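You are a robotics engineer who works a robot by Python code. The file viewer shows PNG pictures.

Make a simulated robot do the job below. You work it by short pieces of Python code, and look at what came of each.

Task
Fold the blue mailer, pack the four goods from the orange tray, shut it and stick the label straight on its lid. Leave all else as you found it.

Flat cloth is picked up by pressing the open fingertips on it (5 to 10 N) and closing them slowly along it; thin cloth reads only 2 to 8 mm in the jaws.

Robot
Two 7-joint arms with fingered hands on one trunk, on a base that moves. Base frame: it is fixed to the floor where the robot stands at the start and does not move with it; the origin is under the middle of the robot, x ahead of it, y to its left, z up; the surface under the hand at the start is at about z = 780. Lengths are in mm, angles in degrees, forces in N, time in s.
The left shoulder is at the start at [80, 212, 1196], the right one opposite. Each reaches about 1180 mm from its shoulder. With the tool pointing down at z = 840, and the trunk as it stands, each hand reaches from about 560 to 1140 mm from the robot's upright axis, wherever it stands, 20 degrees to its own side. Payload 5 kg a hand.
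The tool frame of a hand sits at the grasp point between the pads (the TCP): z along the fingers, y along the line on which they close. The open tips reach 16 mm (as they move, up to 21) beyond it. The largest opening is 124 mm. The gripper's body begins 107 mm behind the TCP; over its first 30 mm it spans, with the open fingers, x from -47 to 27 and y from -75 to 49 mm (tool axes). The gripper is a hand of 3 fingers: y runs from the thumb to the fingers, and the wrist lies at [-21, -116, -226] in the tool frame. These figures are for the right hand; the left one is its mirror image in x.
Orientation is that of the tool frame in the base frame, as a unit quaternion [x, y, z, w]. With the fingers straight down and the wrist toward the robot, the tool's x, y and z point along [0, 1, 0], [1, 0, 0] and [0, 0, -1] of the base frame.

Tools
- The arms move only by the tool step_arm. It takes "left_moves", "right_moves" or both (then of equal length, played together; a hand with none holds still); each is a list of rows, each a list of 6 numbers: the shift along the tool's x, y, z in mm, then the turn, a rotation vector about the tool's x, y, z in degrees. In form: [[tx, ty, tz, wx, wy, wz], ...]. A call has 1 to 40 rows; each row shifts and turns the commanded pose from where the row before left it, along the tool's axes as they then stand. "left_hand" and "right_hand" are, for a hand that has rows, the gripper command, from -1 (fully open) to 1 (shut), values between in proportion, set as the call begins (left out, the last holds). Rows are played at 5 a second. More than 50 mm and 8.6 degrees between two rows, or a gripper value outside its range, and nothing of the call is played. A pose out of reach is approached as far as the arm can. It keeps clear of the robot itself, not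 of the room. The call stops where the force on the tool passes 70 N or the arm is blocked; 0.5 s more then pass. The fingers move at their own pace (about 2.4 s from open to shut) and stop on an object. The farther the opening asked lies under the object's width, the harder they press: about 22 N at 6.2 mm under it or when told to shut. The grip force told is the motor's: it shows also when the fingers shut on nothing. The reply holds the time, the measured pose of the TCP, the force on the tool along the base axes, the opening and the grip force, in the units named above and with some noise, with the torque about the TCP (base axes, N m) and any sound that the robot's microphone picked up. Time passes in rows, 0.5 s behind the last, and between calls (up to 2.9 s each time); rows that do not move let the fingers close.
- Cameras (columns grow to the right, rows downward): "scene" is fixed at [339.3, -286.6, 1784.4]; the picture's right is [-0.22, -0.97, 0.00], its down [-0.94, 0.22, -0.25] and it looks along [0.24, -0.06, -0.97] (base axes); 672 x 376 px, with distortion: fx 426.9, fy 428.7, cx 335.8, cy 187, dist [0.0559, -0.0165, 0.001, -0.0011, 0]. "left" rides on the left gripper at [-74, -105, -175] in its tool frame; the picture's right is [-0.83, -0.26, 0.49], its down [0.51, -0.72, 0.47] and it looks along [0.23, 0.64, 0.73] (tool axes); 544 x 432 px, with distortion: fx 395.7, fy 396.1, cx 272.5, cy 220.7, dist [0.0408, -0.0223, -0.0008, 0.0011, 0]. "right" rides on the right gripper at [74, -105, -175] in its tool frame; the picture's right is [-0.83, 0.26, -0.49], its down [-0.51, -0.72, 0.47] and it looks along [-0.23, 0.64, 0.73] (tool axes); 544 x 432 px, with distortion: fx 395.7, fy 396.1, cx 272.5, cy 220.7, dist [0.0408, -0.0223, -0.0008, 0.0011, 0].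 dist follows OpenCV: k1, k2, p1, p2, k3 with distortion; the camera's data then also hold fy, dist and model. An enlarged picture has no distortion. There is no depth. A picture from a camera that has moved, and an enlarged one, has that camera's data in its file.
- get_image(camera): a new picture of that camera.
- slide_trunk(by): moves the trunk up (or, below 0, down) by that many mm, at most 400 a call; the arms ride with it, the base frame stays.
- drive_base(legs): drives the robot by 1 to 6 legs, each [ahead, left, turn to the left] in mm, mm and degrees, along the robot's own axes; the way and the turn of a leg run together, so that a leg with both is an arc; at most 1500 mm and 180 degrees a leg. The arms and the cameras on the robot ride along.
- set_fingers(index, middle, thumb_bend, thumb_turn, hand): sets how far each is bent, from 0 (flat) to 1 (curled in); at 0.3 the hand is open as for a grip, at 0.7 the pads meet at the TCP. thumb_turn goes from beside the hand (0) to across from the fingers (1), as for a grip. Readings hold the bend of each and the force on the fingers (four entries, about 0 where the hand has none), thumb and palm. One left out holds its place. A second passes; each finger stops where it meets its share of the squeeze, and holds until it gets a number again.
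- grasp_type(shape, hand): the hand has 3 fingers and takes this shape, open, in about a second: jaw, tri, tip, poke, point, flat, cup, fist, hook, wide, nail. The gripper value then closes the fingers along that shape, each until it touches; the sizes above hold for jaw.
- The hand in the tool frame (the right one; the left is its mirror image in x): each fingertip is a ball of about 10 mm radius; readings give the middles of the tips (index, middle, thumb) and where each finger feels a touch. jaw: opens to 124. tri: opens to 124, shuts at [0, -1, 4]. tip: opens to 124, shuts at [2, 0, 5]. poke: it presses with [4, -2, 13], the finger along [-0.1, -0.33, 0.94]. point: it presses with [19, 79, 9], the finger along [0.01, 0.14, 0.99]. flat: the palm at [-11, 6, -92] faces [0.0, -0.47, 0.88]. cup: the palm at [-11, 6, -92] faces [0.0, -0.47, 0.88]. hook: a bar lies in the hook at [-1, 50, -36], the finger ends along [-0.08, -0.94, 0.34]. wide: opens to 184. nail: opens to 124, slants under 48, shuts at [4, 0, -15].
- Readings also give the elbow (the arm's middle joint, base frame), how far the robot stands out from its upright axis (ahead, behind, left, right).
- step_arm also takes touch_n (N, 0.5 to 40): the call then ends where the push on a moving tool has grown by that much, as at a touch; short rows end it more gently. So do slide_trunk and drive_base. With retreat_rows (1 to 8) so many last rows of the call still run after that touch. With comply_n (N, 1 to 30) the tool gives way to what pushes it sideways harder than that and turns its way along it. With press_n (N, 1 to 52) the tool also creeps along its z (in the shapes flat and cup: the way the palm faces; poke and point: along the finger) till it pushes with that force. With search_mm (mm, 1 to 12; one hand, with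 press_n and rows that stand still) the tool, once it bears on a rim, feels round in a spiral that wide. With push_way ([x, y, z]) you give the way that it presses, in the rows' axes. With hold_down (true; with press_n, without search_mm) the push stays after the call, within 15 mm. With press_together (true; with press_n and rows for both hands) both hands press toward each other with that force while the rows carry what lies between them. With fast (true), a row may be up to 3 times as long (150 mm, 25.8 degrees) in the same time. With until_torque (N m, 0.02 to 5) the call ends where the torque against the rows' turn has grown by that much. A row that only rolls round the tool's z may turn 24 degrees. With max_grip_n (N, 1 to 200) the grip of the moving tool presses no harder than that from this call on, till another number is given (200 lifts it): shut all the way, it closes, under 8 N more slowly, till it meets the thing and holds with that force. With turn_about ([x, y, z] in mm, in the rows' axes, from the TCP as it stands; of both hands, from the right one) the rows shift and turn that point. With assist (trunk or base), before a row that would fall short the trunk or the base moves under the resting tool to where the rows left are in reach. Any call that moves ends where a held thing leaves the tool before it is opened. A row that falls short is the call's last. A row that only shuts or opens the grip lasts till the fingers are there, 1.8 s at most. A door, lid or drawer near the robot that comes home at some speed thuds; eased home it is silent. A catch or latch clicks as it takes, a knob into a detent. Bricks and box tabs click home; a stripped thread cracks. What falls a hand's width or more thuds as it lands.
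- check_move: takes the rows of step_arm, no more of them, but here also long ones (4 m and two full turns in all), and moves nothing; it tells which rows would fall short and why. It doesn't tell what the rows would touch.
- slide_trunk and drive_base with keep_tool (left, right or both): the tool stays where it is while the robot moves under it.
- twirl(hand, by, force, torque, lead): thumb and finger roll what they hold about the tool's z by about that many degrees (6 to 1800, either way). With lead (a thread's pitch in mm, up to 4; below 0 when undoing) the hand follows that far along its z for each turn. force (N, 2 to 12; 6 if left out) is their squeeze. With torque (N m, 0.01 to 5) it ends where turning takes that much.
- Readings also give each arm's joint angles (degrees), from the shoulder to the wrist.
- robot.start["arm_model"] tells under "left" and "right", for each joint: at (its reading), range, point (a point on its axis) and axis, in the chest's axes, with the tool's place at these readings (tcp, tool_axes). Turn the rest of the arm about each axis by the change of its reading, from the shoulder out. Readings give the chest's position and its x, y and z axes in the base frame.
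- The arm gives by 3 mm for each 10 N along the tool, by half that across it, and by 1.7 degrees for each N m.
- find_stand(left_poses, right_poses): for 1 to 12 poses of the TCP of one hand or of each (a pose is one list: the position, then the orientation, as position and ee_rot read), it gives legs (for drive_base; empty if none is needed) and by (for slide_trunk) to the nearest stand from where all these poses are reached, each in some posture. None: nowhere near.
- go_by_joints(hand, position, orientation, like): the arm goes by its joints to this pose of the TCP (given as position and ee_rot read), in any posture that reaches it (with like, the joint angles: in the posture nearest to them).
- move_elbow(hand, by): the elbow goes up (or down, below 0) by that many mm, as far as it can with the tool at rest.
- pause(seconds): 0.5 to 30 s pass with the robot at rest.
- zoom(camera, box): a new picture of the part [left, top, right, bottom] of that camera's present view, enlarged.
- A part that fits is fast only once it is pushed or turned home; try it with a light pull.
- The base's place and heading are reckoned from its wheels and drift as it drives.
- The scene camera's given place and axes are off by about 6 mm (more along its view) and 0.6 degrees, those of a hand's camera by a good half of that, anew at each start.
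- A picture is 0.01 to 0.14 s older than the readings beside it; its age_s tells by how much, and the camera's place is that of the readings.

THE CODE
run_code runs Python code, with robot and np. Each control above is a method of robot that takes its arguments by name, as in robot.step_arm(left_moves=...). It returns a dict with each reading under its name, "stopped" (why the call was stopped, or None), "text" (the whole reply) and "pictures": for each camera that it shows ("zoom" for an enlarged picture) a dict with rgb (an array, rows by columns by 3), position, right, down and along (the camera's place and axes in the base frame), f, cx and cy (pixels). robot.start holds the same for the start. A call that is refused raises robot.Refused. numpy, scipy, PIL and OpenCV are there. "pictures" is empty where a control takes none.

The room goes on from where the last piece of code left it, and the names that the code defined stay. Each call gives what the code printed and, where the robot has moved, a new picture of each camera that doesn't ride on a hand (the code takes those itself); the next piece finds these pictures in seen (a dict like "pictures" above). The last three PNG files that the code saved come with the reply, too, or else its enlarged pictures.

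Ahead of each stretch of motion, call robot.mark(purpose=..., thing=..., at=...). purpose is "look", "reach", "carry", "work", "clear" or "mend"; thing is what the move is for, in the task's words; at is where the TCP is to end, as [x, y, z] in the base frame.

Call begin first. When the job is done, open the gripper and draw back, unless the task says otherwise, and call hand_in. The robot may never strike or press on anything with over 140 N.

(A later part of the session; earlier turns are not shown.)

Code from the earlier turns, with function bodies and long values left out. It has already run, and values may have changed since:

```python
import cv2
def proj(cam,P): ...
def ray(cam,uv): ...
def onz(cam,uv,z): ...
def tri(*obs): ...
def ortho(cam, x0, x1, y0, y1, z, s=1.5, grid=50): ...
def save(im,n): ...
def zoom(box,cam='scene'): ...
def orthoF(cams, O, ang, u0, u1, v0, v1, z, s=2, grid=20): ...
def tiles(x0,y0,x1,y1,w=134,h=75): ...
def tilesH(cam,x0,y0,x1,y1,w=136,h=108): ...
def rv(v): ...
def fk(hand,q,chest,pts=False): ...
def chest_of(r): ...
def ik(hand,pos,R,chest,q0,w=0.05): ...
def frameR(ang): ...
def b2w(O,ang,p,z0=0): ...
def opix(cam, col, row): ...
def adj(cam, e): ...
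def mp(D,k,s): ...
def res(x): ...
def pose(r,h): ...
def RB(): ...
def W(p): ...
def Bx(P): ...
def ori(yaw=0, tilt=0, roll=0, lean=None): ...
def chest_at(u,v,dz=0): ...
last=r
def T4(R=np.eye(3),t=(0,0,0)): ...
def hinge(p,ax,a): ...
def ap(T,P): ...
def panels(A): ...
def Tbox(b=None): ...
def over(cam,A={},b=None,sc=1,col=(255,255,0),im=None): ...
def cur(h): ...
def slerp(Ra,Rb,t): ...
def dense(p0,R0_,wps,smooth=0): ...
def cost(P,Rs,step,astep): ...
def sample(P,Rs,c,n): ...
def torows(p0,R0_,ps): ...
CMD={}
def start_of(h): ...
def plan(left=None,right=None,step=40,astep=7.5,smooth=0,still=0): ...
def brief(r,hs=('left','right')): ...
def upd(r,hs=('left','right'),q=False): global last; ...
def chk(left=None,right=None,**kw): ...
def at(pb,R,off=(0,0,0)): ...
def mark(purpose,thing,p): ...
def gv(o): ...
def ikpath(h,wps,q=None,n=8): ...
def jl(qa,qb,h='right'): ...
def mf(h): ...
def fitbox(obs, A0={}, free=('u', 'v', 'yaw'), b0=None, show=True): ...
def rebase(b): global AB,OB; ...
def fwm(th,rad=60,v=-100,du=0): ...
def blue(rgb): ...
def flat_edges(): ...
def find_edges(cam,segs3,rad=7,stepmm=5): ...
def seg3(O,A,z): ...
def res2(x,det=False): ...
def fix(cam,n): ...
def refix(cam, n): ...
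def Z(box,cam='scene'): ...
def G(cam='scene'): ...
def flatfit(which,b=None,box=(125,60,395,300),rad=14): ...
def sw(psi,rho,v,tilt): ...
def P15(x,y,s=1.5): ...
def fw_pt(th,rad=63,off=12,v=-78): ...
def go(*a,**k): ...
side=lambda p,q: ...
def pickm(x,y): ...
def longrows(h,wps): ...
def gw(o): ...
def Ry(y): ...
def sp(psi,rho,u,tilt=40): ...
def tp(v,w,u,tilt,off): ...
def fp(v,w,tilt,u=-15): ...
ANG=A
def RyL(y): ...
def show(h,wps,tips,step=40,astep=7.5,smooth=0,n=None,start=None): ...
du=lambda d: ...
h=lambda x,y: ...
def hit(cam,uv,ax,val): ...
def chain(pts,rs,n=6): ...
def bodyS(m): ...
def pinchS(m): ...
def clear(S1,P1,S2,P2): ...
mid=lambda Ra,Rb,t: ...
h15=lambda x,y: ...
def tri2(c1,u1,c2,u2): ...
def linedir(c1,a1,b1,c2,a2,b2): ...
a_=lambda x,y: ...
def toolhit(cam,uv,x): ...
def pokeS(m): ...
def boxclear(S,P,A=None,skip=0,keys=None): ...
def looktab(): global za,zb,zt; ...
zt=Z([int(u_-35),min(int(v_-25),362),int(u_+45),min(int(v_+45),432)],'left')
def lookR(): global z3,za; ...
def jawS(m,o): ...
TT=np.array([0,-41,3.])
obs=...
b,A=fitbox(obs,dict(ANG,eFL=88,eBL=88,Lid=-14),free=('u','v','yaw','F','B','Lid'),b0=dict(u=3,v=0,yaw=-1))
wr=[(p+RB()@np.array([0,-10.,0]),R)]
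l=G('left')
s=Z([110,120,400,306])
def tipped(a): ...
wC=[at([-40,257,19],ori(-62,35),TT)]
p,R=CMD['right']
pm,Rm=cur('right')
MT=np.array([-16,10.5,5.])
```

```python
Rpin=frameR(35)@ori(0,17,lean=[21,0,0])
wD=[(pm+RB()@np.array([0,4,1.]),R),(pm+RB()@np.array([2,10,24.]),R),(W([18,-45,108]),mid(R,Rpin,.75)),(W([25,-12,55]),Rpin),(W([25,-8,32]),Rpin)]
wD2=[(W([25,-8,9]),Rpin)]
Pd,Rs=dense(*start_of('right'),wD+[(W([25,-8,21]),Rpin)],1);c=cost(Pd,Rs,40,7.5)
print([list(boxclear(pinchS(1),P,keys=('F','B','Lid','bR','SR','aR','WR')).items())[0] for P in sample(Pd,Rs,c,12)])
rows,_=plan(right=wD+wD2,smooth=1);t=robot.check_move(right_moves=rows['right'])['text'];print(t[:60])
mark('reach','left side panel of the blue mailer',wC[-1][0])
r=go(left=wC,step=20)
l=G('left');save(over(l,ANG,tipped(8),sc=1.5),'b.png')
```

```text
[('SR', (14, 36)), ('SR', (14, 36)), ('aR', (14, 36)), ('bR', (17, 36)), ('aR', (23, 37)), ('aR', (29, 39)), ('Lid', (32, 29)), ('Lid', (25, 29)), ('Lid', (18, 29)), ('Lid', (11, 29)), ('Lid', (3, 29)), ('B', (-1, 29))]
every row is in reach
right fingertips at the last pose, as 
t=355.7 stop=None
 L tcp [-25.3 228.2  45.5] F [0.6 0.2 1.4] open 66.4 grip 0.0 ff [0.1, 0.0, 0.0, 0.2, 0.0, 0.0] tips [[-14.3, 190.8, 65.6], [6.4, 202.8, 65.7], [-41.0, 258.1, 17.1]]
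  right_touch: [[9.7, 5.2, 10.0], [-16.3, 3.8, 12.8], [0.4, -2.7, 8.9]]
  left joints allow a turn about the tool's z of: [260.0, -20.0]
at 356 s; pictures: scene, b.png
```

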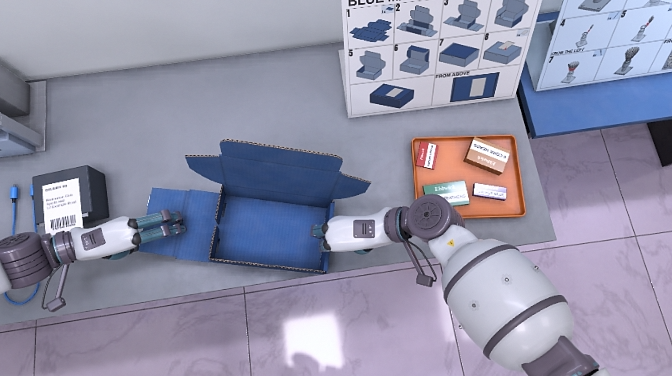

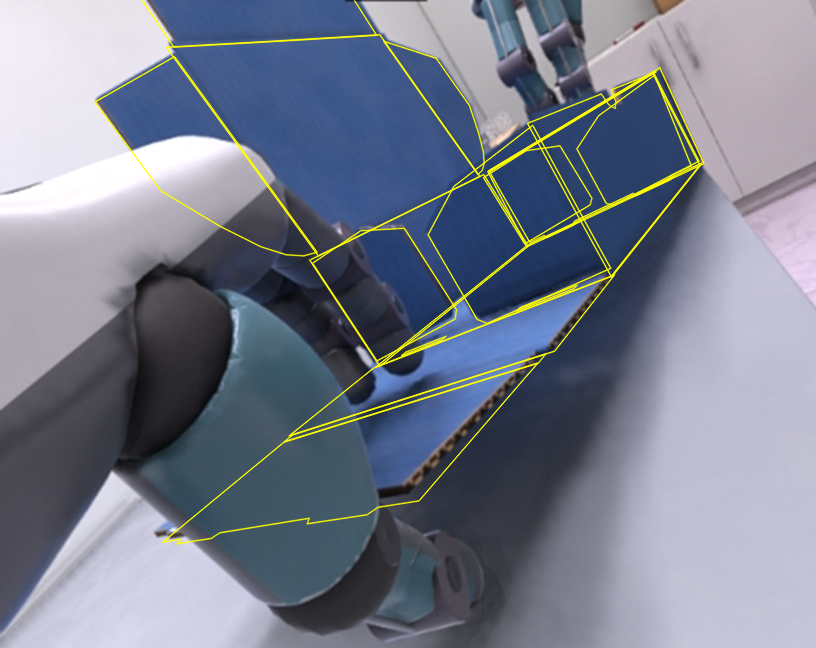

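```python
wD=[(pm+RB()@np.array([0,4,1.]),R),(pm+RB()@np.array([2,10,24.]),R),(W([12,-45,108]),mid(R,Rpin,.75)),(W([15,-10,58]),Rpin),(W([15,-8,36]),Rpin)]
wD2=[(W([15,-8,9]),Rpin)]
Pd,Rs=dense(*start_of('right'),wD+[(W([15,-8,21]),Rpin)],1);c=cost(Pd,Rs,40,7.5)
print([list(boxclear(pinchS(1),P,keys=('F','B','Lid','bR','SR','aR','WR')).items())[0] for P in sample(Pd,Rs,c,12)][-4:])
mark('reach','floor of the blue mailer',wD2[-1][0])
r=go(right=wD[:2],step=12,q=True)
r=go(right=wD[2:],smooth=1,q=True)
r=go(right=wD2,step=7,still=1);print(brief(r,('left',)))
l=G('left');s=Z([110,120,400,306]);A=dict(ANG,SL=12)
save(over(s,A,sc=1.5),'a.png'); save(over(l,A,sc=1.5),'b.png')
```

```text
[('Lid', (25, 29)), ('Lid', (19, 29)), ('Lid', (13, 29)), ('B', (9, 29))]
  !! right off by [0.2 1.8 1.5], 0.2 deg
  !! right off by [ 1.   1.1 10.9], 0.8 deg
t=361.4 stop=None
 R tcp [16.  -6.9 19.9] F [ 0.3  2.3 23.4] open 0.0 grip 22.0 ff [0.1, 32.9, 0.1, 0.0, 0.0, 0.0] tips [[19.2, 2.6, 19.1], [27.4, -16.5, 15.2], [13.8, -9.9, 16.5]]
  left_touch: [None, None, [-0.7, -39.4, -26.8]]
  right_touch: [None, [-18.3, 0.0, 7.1], None]
  right joints allow a turn about the tool's z of: [90.0, -90.0]
t=361.4 stop=None
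 L tcp [-26.2 229.8  45.4] F [-0.3 -0.1 -1. ] open 65.4 grip 0.0 ff [0.0, 0.1, 0.1, 0.0, 0.6, 0.0] tips [[-15.2, 192.5, 65.8], [5.5, 204.5, 65.8], [-42.8, 260.3, 17.6]]
  left_touch: [None, None, [-0.7, -39.4, -26.8]]
  right_touch: [None, [-18.3, 0.0, 7.1], None]
  right joints allow a turn about the tool's z of: [90.0, -90.0]
at 361 s; pictures: scene, a.png, b.png
```

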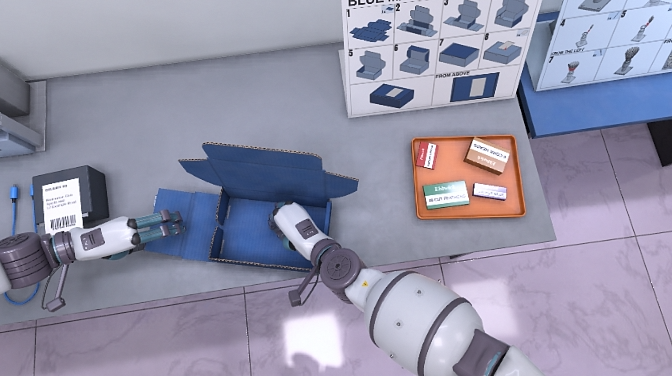

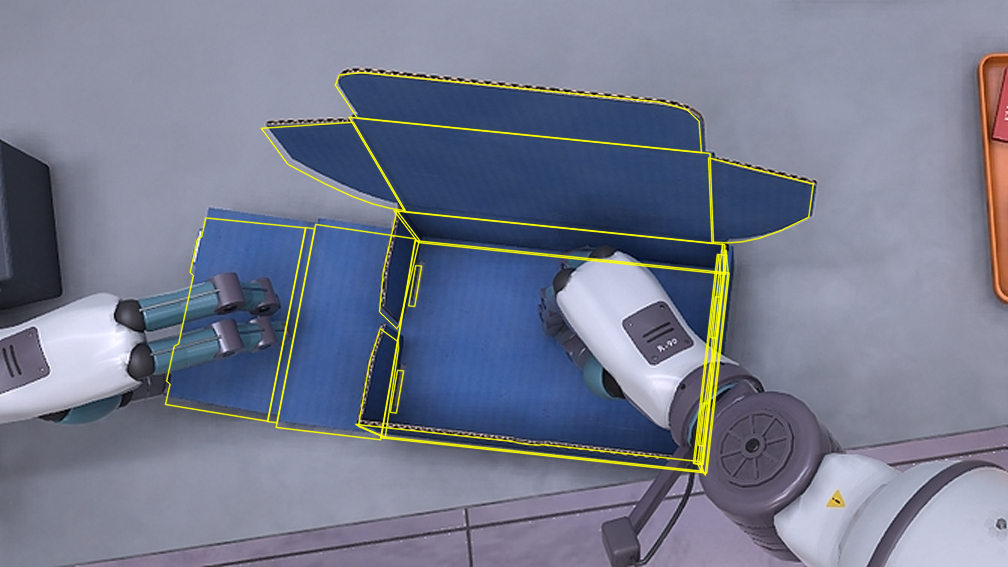

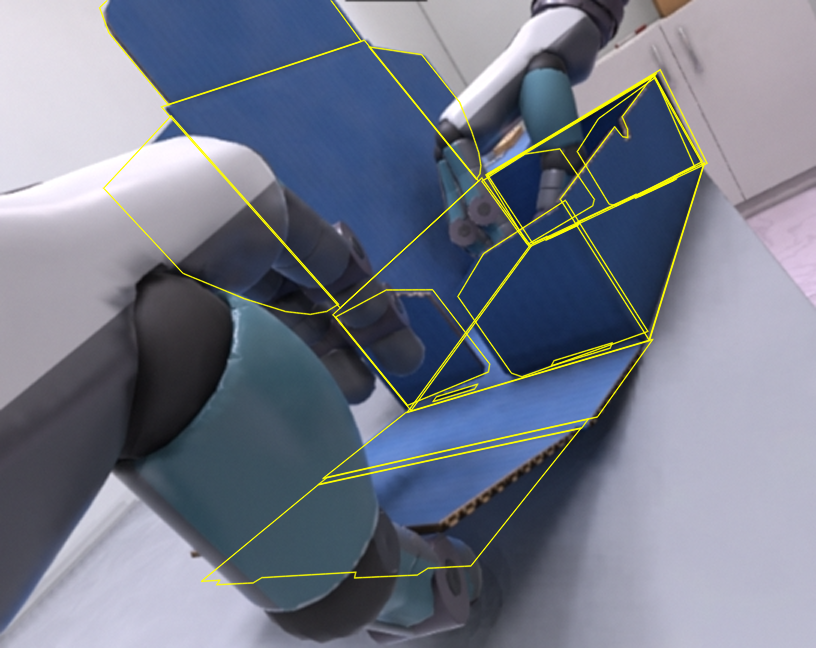

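```python
rebase(dict(u=2.5,v=-0.5,yaw=-0.4))
TT=np.array([0,-43,3.])
def spL(psi,rho,u,yaw,tilt):
    t=np.radians(psi);return at([u,123.5+rho*np.cos(t),1+rho*np.sin(t)],ori(yaw,tilt),TT)
wE=[spL(18,135,-42,-65,36),spL(35,132,-36,-73,38),spL(52,130,-29,-81,40),spL(68,128,-23,-87,40),spL(84,127,-20,-89,40)]
rows,_=plan(left=wE,step=16,smooth=1);t=robot.check_move(left_moves=rows['left'])['text'];print(len(rows['left']),t[:100])
Pd,Rs=dense(*start_of('left'),wE,1);c=cost(Pd,Rs,40,7.5)
print([float(clear(jawS(-1,66),P,pinchS(1),cur('right'))[0]) for P in sample(Pd,Rs,c,6)])
if 'fall short' not in t:
    mark('work','left side panel of the blue mailer',wE[-1][0])
    r=go(left=wE,step=16,smooth=1);print(brief(r,('right',)))
    l=G('left');s=Z([110,120,400,306]);r_=G('right');A=dict(ANG,SL=88)
    save(over(s,A,sc=1.5),'a.png'); save(over(l,A,sc=1.5),'b.png');save(over(r_,A,sc=1.5),'c.png')
```

```text
box at [ 513.23 -163.86] -19.19447917169245
12 every row is in reach
left fingertips at the last pose, as now bent (base frame): [[512.0, -92.0, 95
[169.4, 162.7, 151.2, 139.1, 120.5, 97.7]
  !! left off by [ 0.9 -2.  -0.8], 0.1 deg
t=364.3 stop=None
 L tcp [-18.6 103.8 156.4] F [ 0.7  1.3 -1.2] open 66.1 grip 0.0 ff [0.0, 0.0, 0.1, 0.0, 0.8, 0.0] tips [[-25.8, 67.3, 179.7], [-1.9, 68.6, 179.7], [-18.1, 133.9, 125.8]]
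  left_touch: [None, None, [1.4, -35.9, 11.2]]
  right_touch: [None, [-18.1, 0.3, 8.5], None]
  left joints allow a turn about the tool's z of: [360.0, -250.0]
t=364.3 stop=None
 R tcp [13.5 -6.5 19.6] F [-0.1  2.6 22.3] open 0.0 grip 22.1 ff [0.1, 32.6, 0.0, 0.1, 0.0, 0.1] tips [[16.6, 3.1, 18.9], [25.3, -15.1, 14.9], [11.3, -9.4, 16.3]]
  left_touch: [None, None, [1.4, -35.9, 11.2]]
  right_touch: [None, [-18.1, 0.3, 8.5], None]
  left joints allow a turn about the tool's z of: [360.0, -250.0]
at 364 s; pictures: scene, a.png, b.png, c.png
```

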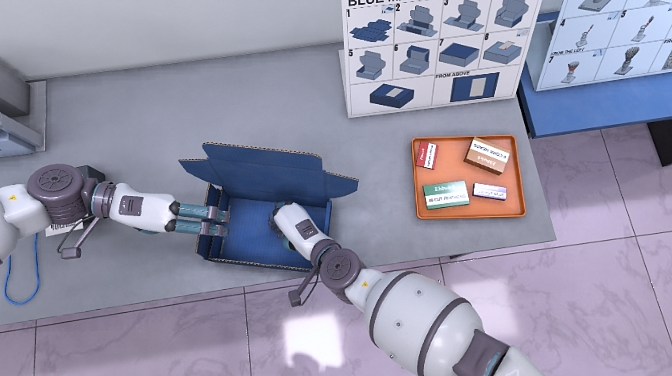

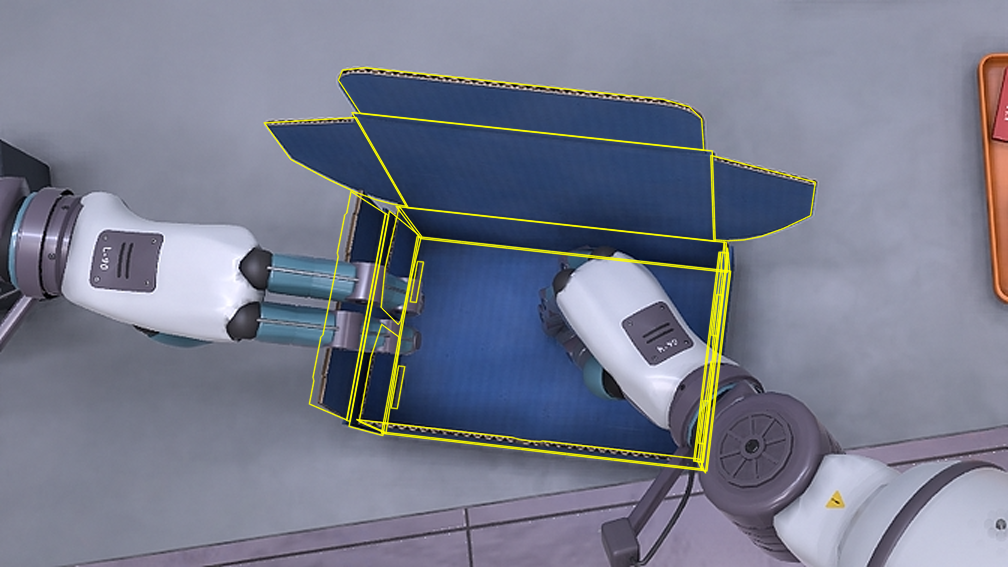

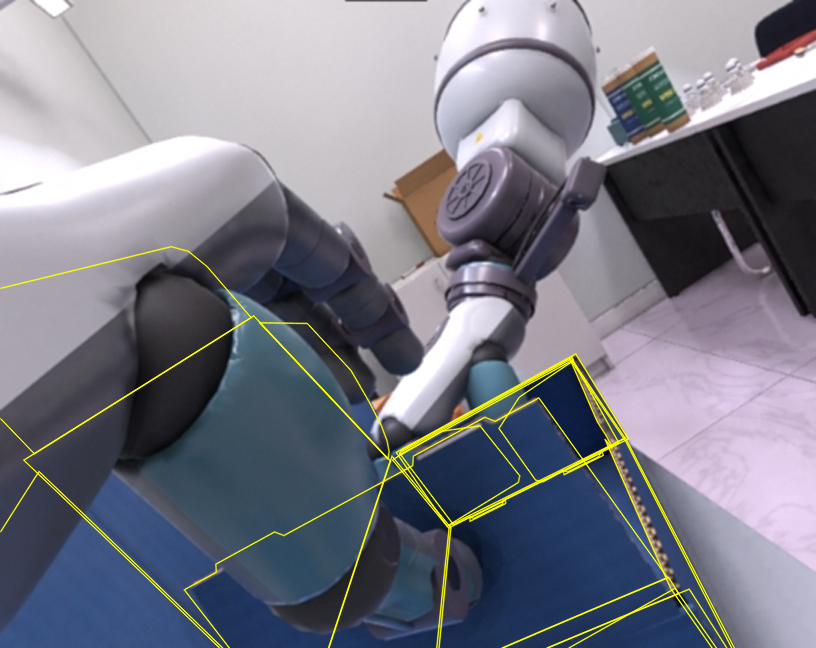

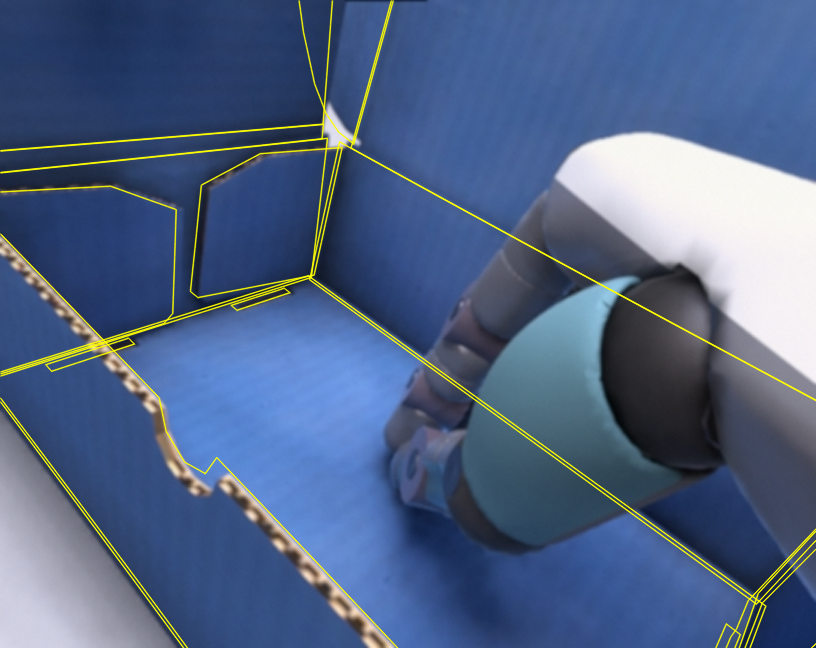

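```python
def tL(v,w,tilt,off,u=-18): return at([u,v,w],ori(-90,tilt),off)
T26=np.array([0,-23,3.]);F26=np.array([0,23,4.8])
wF1=[tL(118,126,40,TT),tL(101,121,36,TT)]
wF2=[tL(96,111,30,T26),tL(97,99,20,T26)]
for w_,o in((wF1,66),(wF2,26)): print(clear(jawS(-1,o),w_[-1],pinchS(1),cur('right')))
rows,_=plan(left=wF1+wF2,step=10,smooth=1);t=robot.check_move(left_moves=rows['left'])['text'];print(len(rows['left']),t[:100])
if 'fall short' not in t:
    mark('work','left inner wall of the blue mailer',wF2[-1][0])
    r=go(left=wF1,step=10,smooth=1)
    r=go(left=wF2,step=7,smooth=1,left_hand=0.70);print(brief(r,('right',)))
    l=G('left');s=Z([110,120,400,306]);r_=G('right');A=dict(ANG,SL=90,aL=38,bL=38)
    save(over(s,A,sc=1.5),'a.png'); save(over(l,A,sc=1.5),'b.png');save(over(r_,A,sc=1.5),'c.png')
```

```text
(np.float64(59.3), array([16., 43.,  4.]), array([ -10.,   20., -112.]))
(np.float64(54.7), array([16., 23.,  4.]), array([  9.,  42., -58.]))
8 every row is in reach
left fingertips at the last pose, as now bent (base frame): [[501.0, -125.0, 8
t=365.7 stop=None
 L tcp [-17.2  67.7 147.8] F [-0.6  3.6  1.1] open 68.4 grip 0.1 ff [0.0, 0.1, 0.1, 0.0, 3.2, 0.0] tips [[-25.0, 29.6, 168.2], [-1.1, 30.5, 168.2], [-16.7, 103.4, 118.4]]
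  left_touch: [None, None, [-4.4, -49.8, 15.0]]
  right_touch: [None, [-18.0, -0.6, 8.5], None]
  left joints allow a turn about the tool's z of: [360.0, -240.0]
t=367.8 stop=stopped in row 6 (left hand): the held thing left the tool; the commanded pose is now the measured one
 L tcp [-15.7  75.1 108.8] F [-0.8  0.1  2.5] open 27.3 grip 0.1 ff [0.0, 0.0, 0.0, 0.0, 2.6, 0.0] tips [[-23.4, 51.5, 112.3], [0.2, 50.7, 112.8], [-17.1, 100.7, 94.0]]
  left_touch: [None, None, [-5.5, -34.7, 16.9]]
  left joints allow a turn about the tool's z of: [360.0, -220.0]
  stopped in row 6 (left hand): the held thing left the tool; the commanded pose is now the measured one
t=367.8 stop=stopped in row 6 (left hand): the held thing left the tool; the commanded pose is now the measured one
 R tcp [15.3 -5.7 19.4] F [-1.3  0.4  4. ] open 0.0 grip 22.3 ff [0.1, 0.0, 0.0, 0.1, 0.0, 0.0] tips [[18.4, 3.9, 18.7], [27.9, -14.6, 12.9], [13.2, -8.7, 16.1]]
  left_touch: [None, None, [-5.5, -34.7, 16.9]]
  left joints allow a turn about the tool's z of: [360.0, -220.0]
  stopped in row 6 (left hand): the held thing left the tool; the commanded pose is now the measured one
at 368 s; pictures: scene, a.png, b.png, c.png
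```

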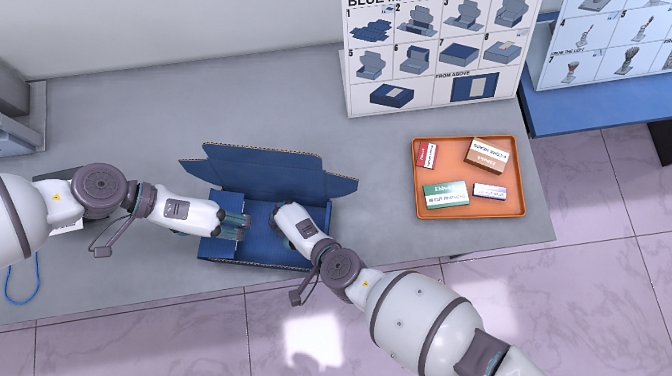

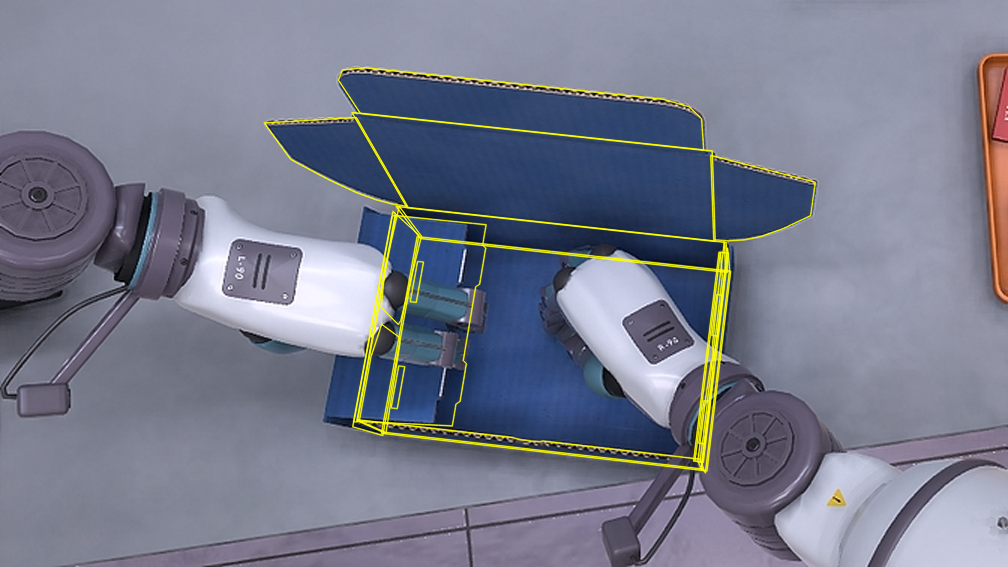

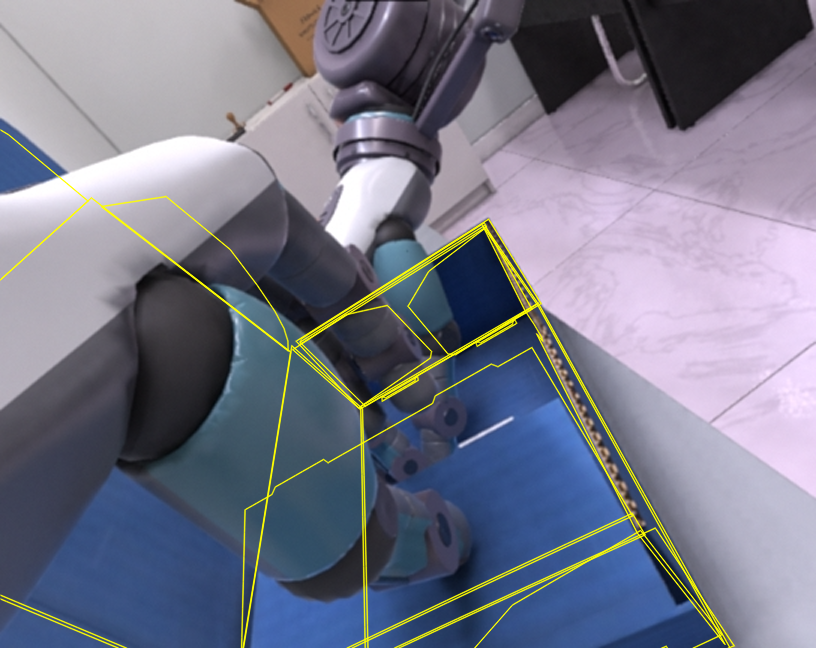

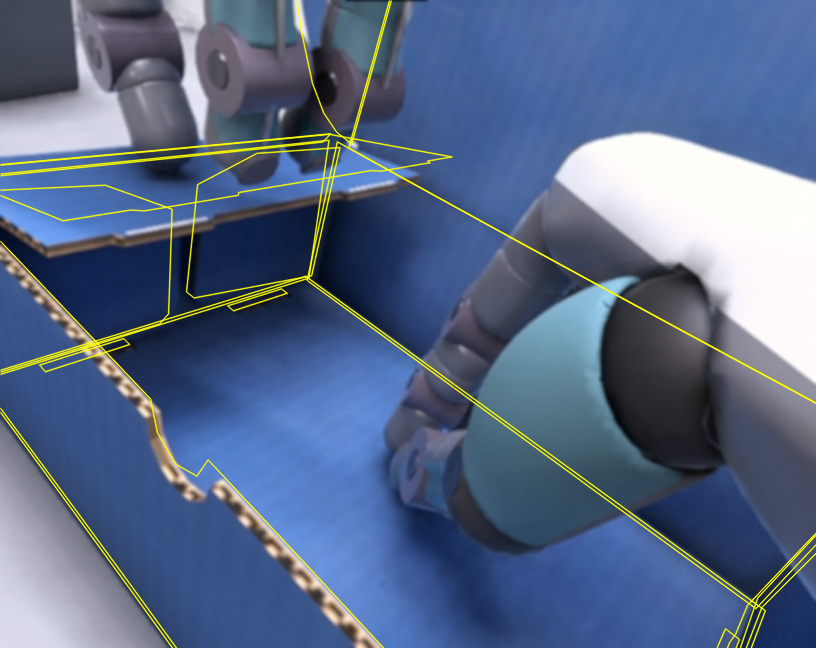

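```python
zb=Z([400,330,500,430],'left');save(cv2.resize(zb['rgb'],None,fx=1.5,fy=1.5),'b.png')
zs=Z([190,200,250,270]);save(cv2.resize(zs['rgb'],None,fx=1.5,fy=1.5),'a.png')
obs=[(s,h15(324,423),'SL',(-78,199.5,0)),(s,h15(366,207),'SL',(78,199.5,0)),(s,h15(434,421),'bL',(-70.9,279.3,0)),(l,h15(557,398),'bL',(-70.9,279.3,0)),(l,h15(676,606),'bL',(-74.2,206.3,0)),(l,h15(688,602),'SL',(-74.5,199.5,0)),(r_,h15(47,250),'bL',(-70.9,279.3,0)),(r_,h15(420,175),'bL',(70.9,279.3,0))]
b,A=fitbox(obs,dict(ANG,SL=77,aL=50,bL=50),free=('SL','aL','bL'))
Pn=panels(A);print([Bx(ap(Tbox()@Pn['bL'][0],np.array([0,v,1.1]))).round(1) for v in(206.3,279.3)])
```

```text
{'SL': 75.8, 'aL': 147.8, 'bL': -53.7} res mm [ 0.3  0.2 -0.3  1.3 -1.3  2.6  2.1  1.1 -0.6 -5.2 -2.3  0.2 -3.3 -1.1 -4.3  0.6]
[array([  0. , 137.2,  69.9]), array([ 0. , 65.4, 82.7])]
at 368 s; pictures: b.png, a.png
```

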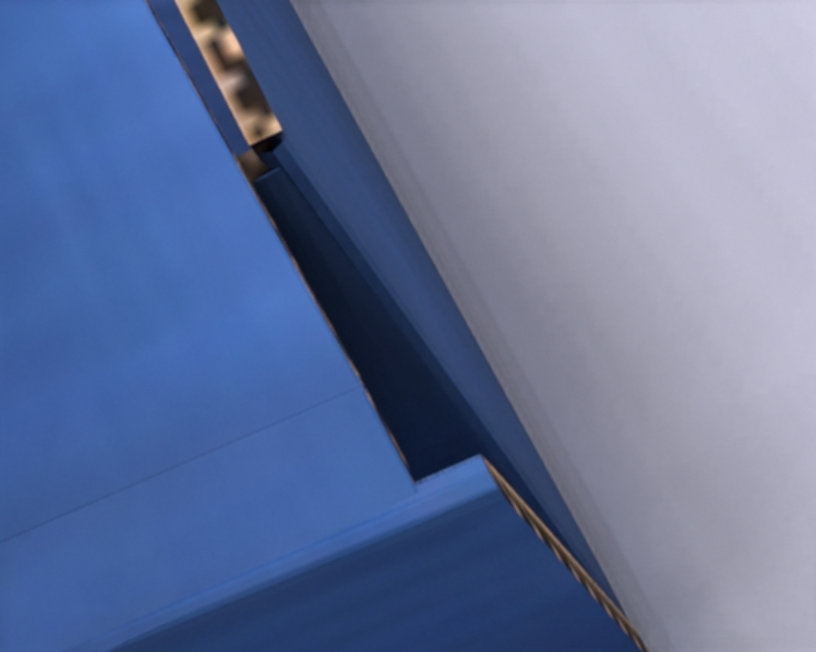

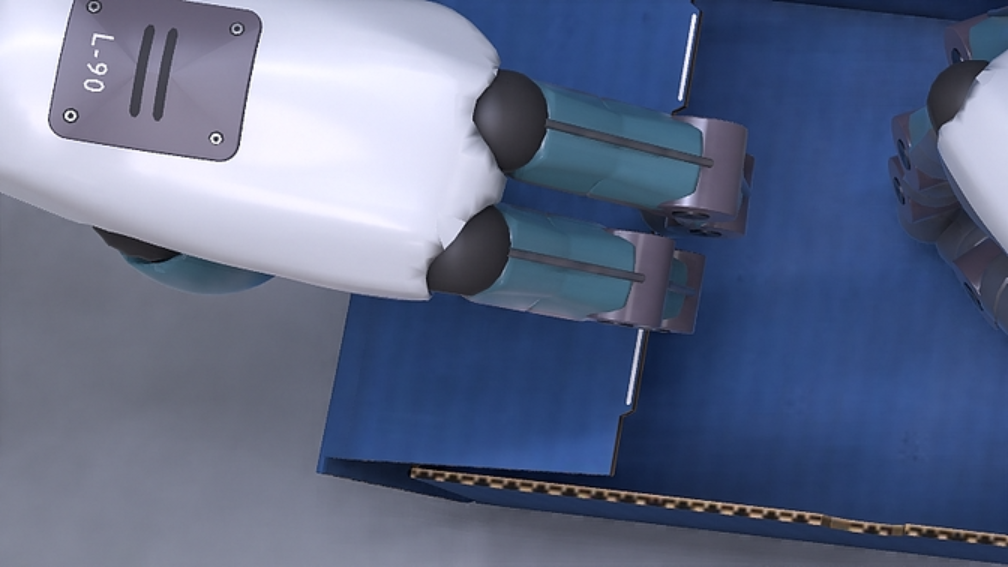

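```python
ANG.update(SL=76,aL=97,bL=0,eFL=90,eBL=92)
T0=np.array([0,-10.5,3.6]);F0=np.array([0,10.5,4.8])
CMD.pop('right',None);CMD.pop('left',None)
pr,Rr_=cur('right');wr=[(pr+np.array([0,0,-11.]),Rr_)]
wl=[tL(101,95,16,np.array([0,-17,3.3])),tL(102,95.5,8,T0),tL(82,92,-5,F0)]
rows,_=plan(left=wl,right=wr,step=6,astep=5);t=robot.check_move(left_moves=rows['left'],right_moves=rows['right'])['text'];print(len(rows['left']),t[:100])
if 'fall short' not in t:
    r=go(left=wl,right=wr,step=6,astep=5,left_hand=0.93)
    l=G('left');r_=G('right')
    save(over(l,ANG,sc=1.5),'b.png');save(over(r_,ANG,sc=1.5),'c.png')
```

```text
7 every row is in reach
left fingertips at the last pose, as now bent (base frame): [[511.0, -90.0, 87
  !! left off by [-2.  -0.8 -0.5], 0.5 deg
  !! right off by [-0.1 -0.4 11.2], 0.8 deg
t=370.0 stop=None
 L tcp [-20.   91.2  97.1] F [-0.1  0.9  1.3] open 5.3 grip 0.0 ff [1.6, 0.0, 0.0, 0.1, 0.0, 0.0] tips [[-28.6, 77.7, 91.3], [-3.7, 78.5, 90.6], [-20.8, 105.2, 94.5]]
 R tcp [15.3 -6.2 19.6] F [-1.3 -0.8 24.2] open 0.0 grip 22.0 ff [0.0, 33.4, 0.0, 0.0, 0.0, 0.0] tips [[18.4, 3.4, 18.9], [27.4, -15.9, 14.3], [13.2, -9.1, 16.2]]
  left_touch: [[-14.5, 15.2, 17.0], None, None]
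  right_touch: [None, [-17.3, -1.6, 7.2], None]
  left joints allow a turn about the tool's z of: [320.0, -10.0]
  right joints allow a turn about the tool's z of: [90.0, -90.0]
at 370 s; pictures: scene, b.png, c.png
```

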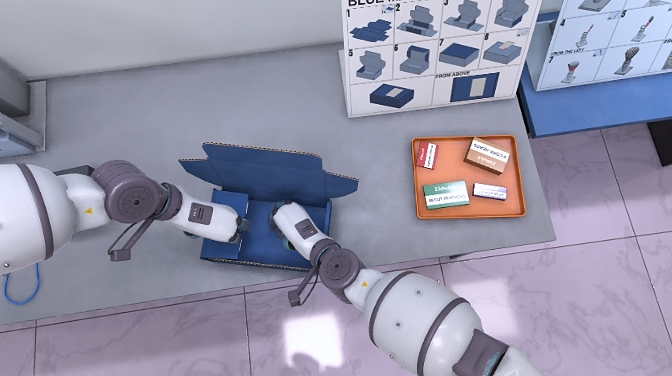

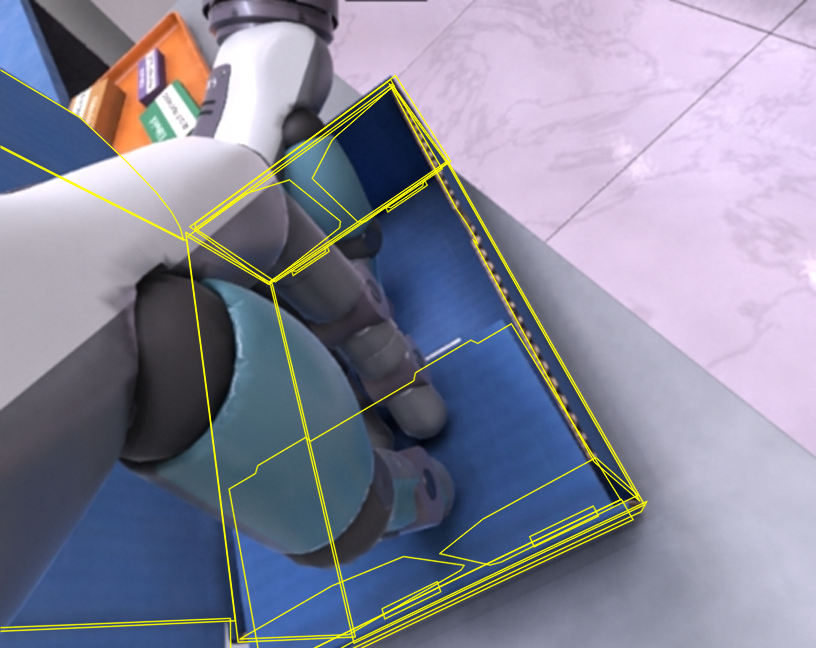

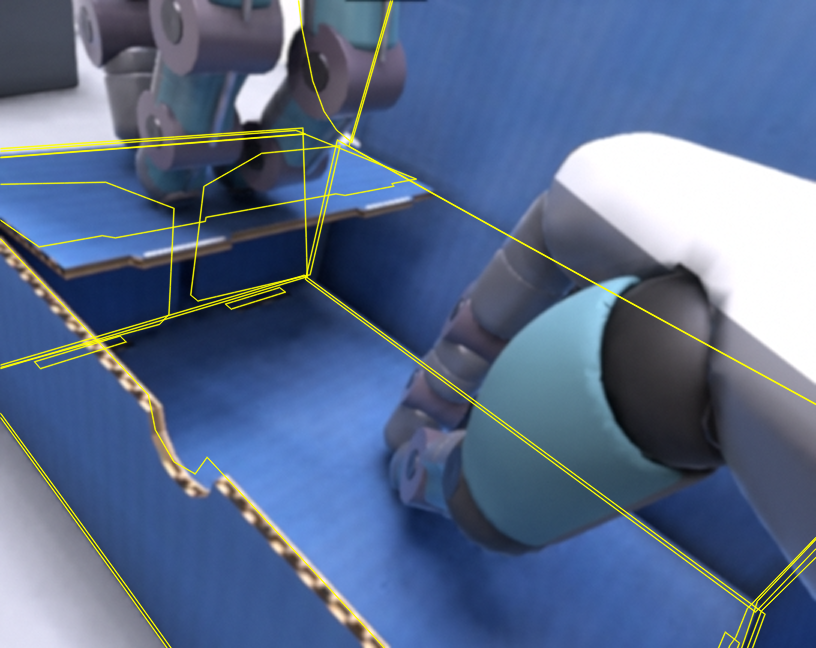

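```python
F56=np.array([0,38,4.8]);T56=np.array([0,-38,3.])
wl1=[tL(80,91.5,-5,F56)]
wl2=[tL(79,91,10,F56),tL(75,91,19,F56),tL(134,66,19,T56)]
rows,_=plan(left=wl1+wl2,step=7);t=robot.check_move(left_moves=rows['left'])['text'];print(len(rows['left']),t[:100])
if 'fall short' not in t:
    r=go(left=wl1,step=5,left_hand=0.37)
    r=go(left=wl2,step=8,smooth=1);print(brief(r,('right',)))
    l=G('left');r_=G('right');A=dict(ANG,SL=90,aL=88)
    save(over(l,A,sc=1.5),'b.png');save(over(r_,A,sc=1.5),'c.png')
```

```text
9 every row is in reach
left fingertips at the last pose, as now bent (base frame): [[515.0, -75.0, 86
t=371.8 stop=None
 L tcp [-18.6 116.8  98.4] F [ 0.4 -0.8  1.9] open 57.6 grip 0.1 ff [2.0, 0.0, 0.0, 0.0, 0.1, 0.1] tips [[-27.6, 81.2, 91.2], [-2.9, 78.9, 90.5], [-19.3, 156.4, 97.6]]
  left_touch: [[-13.5, 38.7, 16.6], None, None]
  right_touch: [None, [-18.5, -1.0, 7.6], None]
  left joints allow a turn about the tool's z of: [320.0, -20.0]
t=373.9 stop=None
 L tcp [-19.2  98.6  80.4] F [-1.  -0.1  1.1] open 57.7 grip 0.0 ff [0.0, 0.9, 0.0, 0.0, 0.3, 0.0] tips [[-27.7, 61.1, 88.2], [-3.5, 60.7, 88.3], [-20.0, 134.6, 63.9]]
  left_touch: [None, [13.5, 37.2, 16.0], [0.7, -29.7, 6.9]]
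  right_touch: [None, [-17.0, -1.2, 8.0], None]
  left joints allow a turn about the tool's z of: [360.0, -50.0]
t=373.9 stop=None
 R tcp [15.  -6.5 19.5] F [-1.1  1.7 23.8] open 0.0 grip 22.1 ff [0.1, 33.0, 0.1, 0.0, 0.0, 0.1] tips [[18.2, 3.2, 18.8], [27.2, -16.2, 14.2], [13.0, -9.4, 16.1]]
  left_touch: [None, [13.5, 37.2, 16.0], [0.7, -29.7, 6.9]]
  right_touch: [None, [-17.0, -1.2, 8.0], None]
  left joints allow a turn about the tool's z of: [360.0, -50.0]
at 374 s; pictures: scene, b.png, c.png
```

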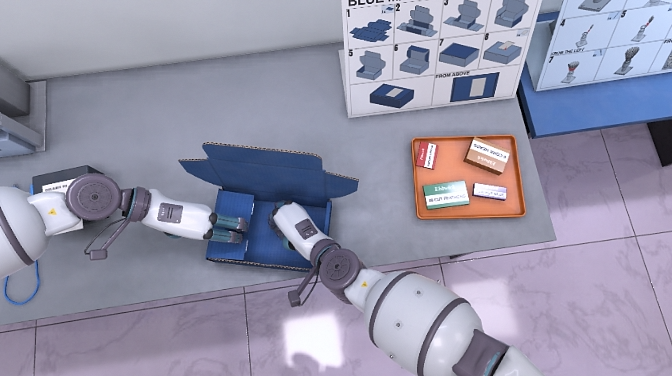

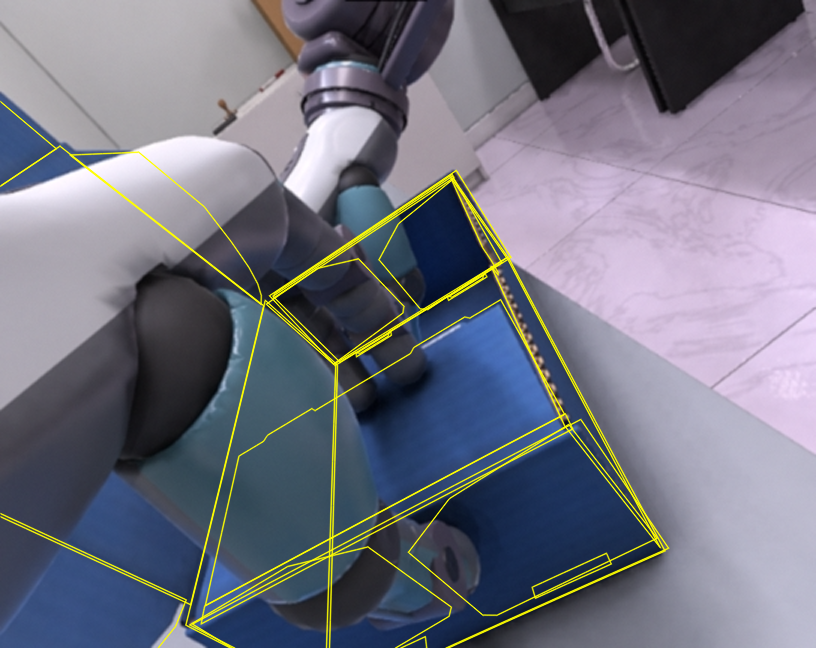

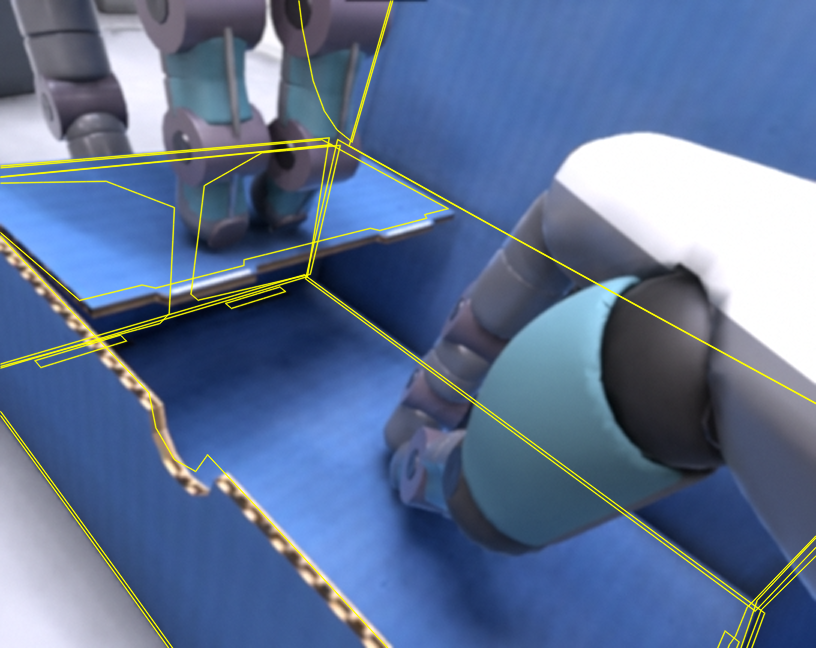

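```python
wl=[tL(135,60,8,T56),tL(135,54,3,T56)]
r=go(left=wl,step=6,astep=4,smooth=1);print(brief(r,('right',)))
l=G('left');r_=G('right');A=dict(ANG,SL=90,aL=100,bL=25)
save(over(l,A,sc=1.5),'b.png');save(over(r_,A,sc=1.5),'c.png')
u_,v_=proj(l,W([-75,120,77]));zb=Z([int(u_-30),int(v_-24),int(u_+30),int(v_+24)],'left');save(cv2.resize(zb['rgb'],None,fx=1.5,fy=1.5),'a.png')
```

```text
t=375.4 stop=None
 L tcp [-19.6  96.8  57.9] F [ 1.  -0.1  2.1] open 57.4 grip 0.1 ff [0.0, 2.3, 0.0, 0.0, 0.0, 0.0] tips [[-28.3, 58.6, 55.5], [-4.1, 58.0, 55.4], [-20.2, 135.9, 51.8]]
  left_touch: [None, [15.9, 36.3, 16.8], None]
  right_touch: [None, [-17.7, -0.7, 7.7], None]
  left joints allow a turn about the tool's z of: [320.0, -20.0]
t=375.4 stop=None
 R tcp [15.  -6.5 19.5] F [-0.6  0.8 24.3] open 0.0 grip 22.0 ff [0.0, 32.8, 0.1, 0.0, 0.0, 0.0] tips [[18.2, 3.2, 18.8], [27.2, -16.2, 14.2], [13.0, -9.4, 16.1]]
  left_touch: [None, [15.9, 36.3, 16.8], None]
  right_touch: [None, [-17.7, -0.7, 7.7], None]
  left joints allow a turn about the tool's z of: [320.0, -20.0]
at 376 s; pictures: scene, b.png, c.png, a.png
```

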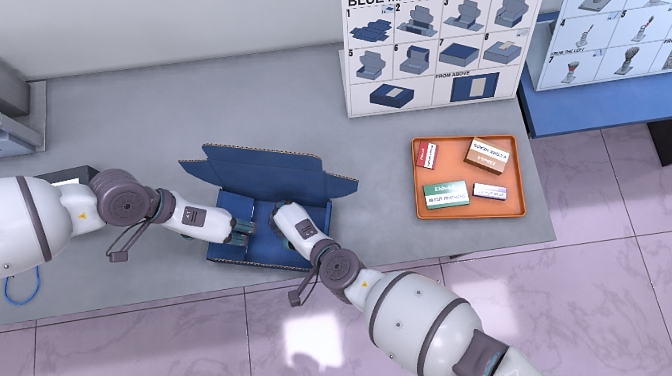

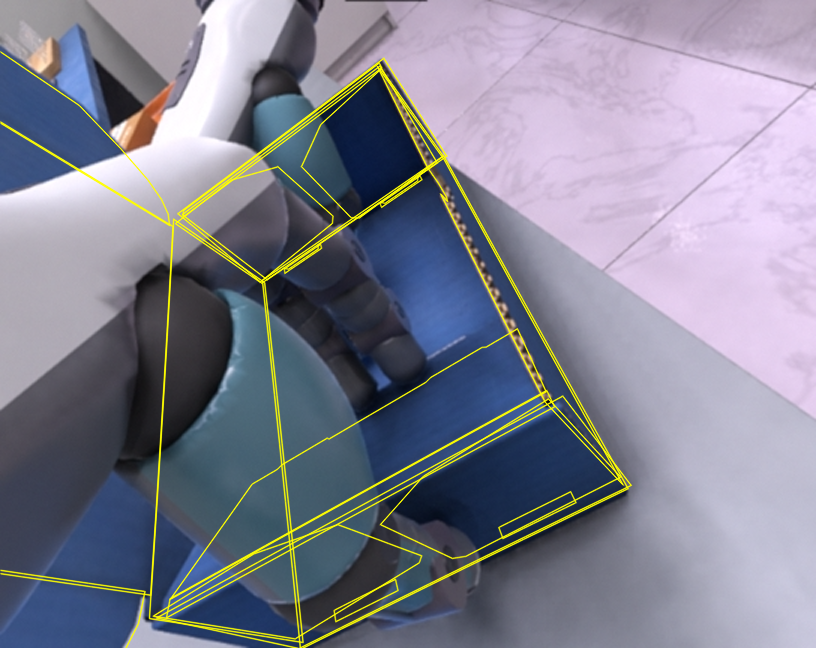

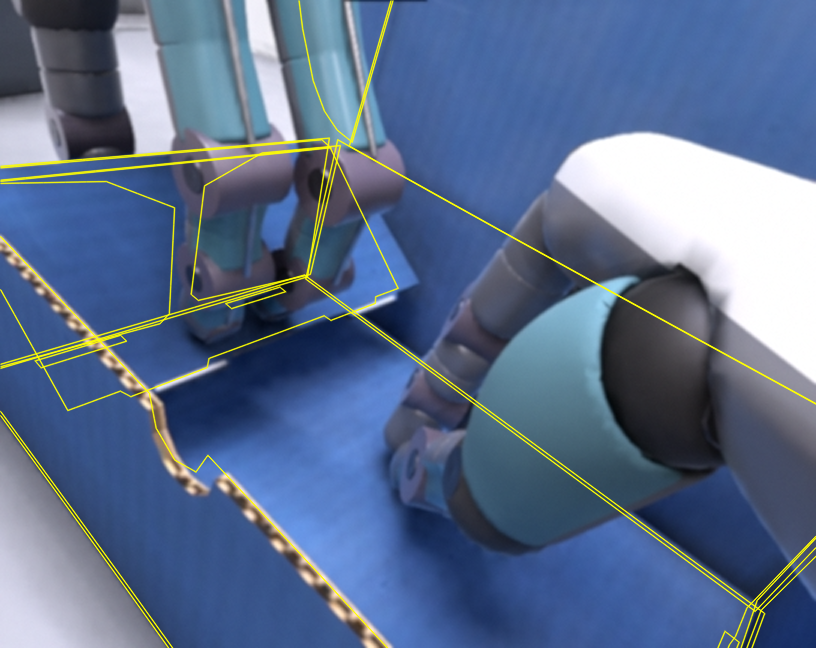

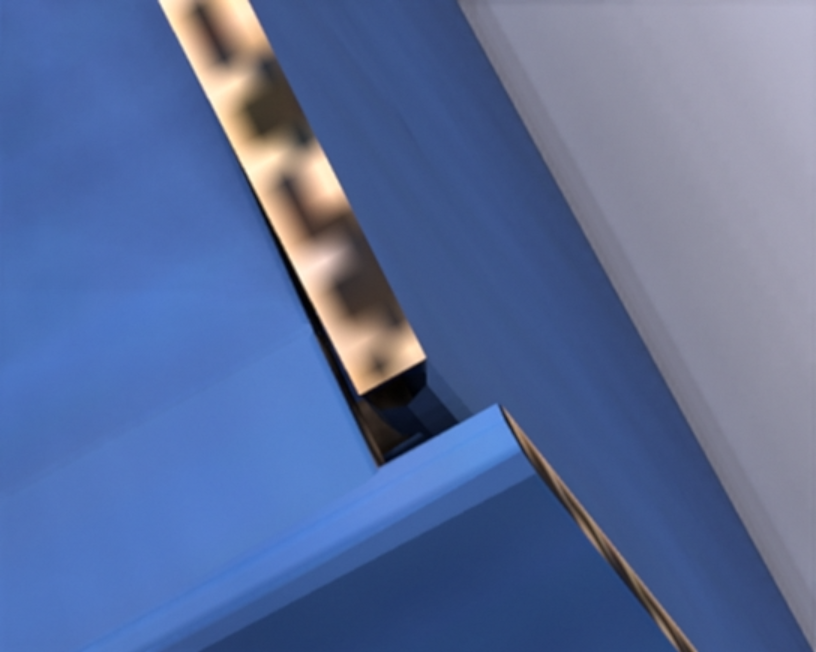

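```python
wl=[(W([-18,103,52]),ori(-90,3)),(W([-18,111,42]),ori(-90,2))]
r=go(left=wl,step=5,left_hand=0.68,still=1);print(brief(r,('right',)))
def lookL(A=None):
    global l,r_,zb,zt
    l=G('left');r_=G('right')
    u_,v_=proj(l,W([-75,120,77]));zb=Z([int(u_-30),int(v_-24),int(u_+30),int(v_+24)],'left');save(cv2.resize(zb['rgb'],None,fx=1.5,fy=1.5),'a.png')
    zt=Z([0,80,260,290],'right');im=np.clip((zt['rgb']/170.)**0.7*255,0,255).astype(np.uint8);save(cv2.resize(im,None,fx=1.5,fy=1.5),'b.png')
lookL()
```

```text
t=377.0 stop=stopped in row 6 (left hand): the held thing left the tool; the commanded pose is now the measured one
 L tcp [-17.1 105.6  43.6] F [-1.2 -0.1  0.3] open 41.5 grip 5.1 ff [2.0, 0.1, 0.0, 0.0, 1.4, 0.0] tips [[-24.6, 76.3, 40.4], [-1.8, 72.3, 40.9], [-17.2, 134.7, 38.9]]
  left_touch: [[-8.3, 23.5, 10.5], None, [-0.1, -18.9, 4.0]]
  left joints allow a turn about the tool's z of: [320.0, -20.0]
  stopped in row 6 (left hand): the held thing left the tool; the commanded pose is now the measured one
t=377.0 stop=stopped in row 6 (left hand): the held thing left the tool; the commanded pose is now the measured one
 R tcp [18.  -6.5 19.9] F [-0.4  0.8  6.7] open 0.0 grip 22.2 ff [0.1, 0.0, 0.0, 0.0, 0.1, 0.1] tips [[21.1, 3.1, 19.2], [29.5, -15.1, 13.9], [16.0, -9.5, 16.5]]
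  left_touch: [[-8.3, 23.5, 10.5], None, [-0.1, -18.9, 4.0]]
  left joints allow a turn about the tool's z of: [320.0, -20.0]
  stopped in row 6 (left hand): the held thing left the tool; the commanded pose is now the measured one
at 377 s; pictures: scene, a.png, b.png
```

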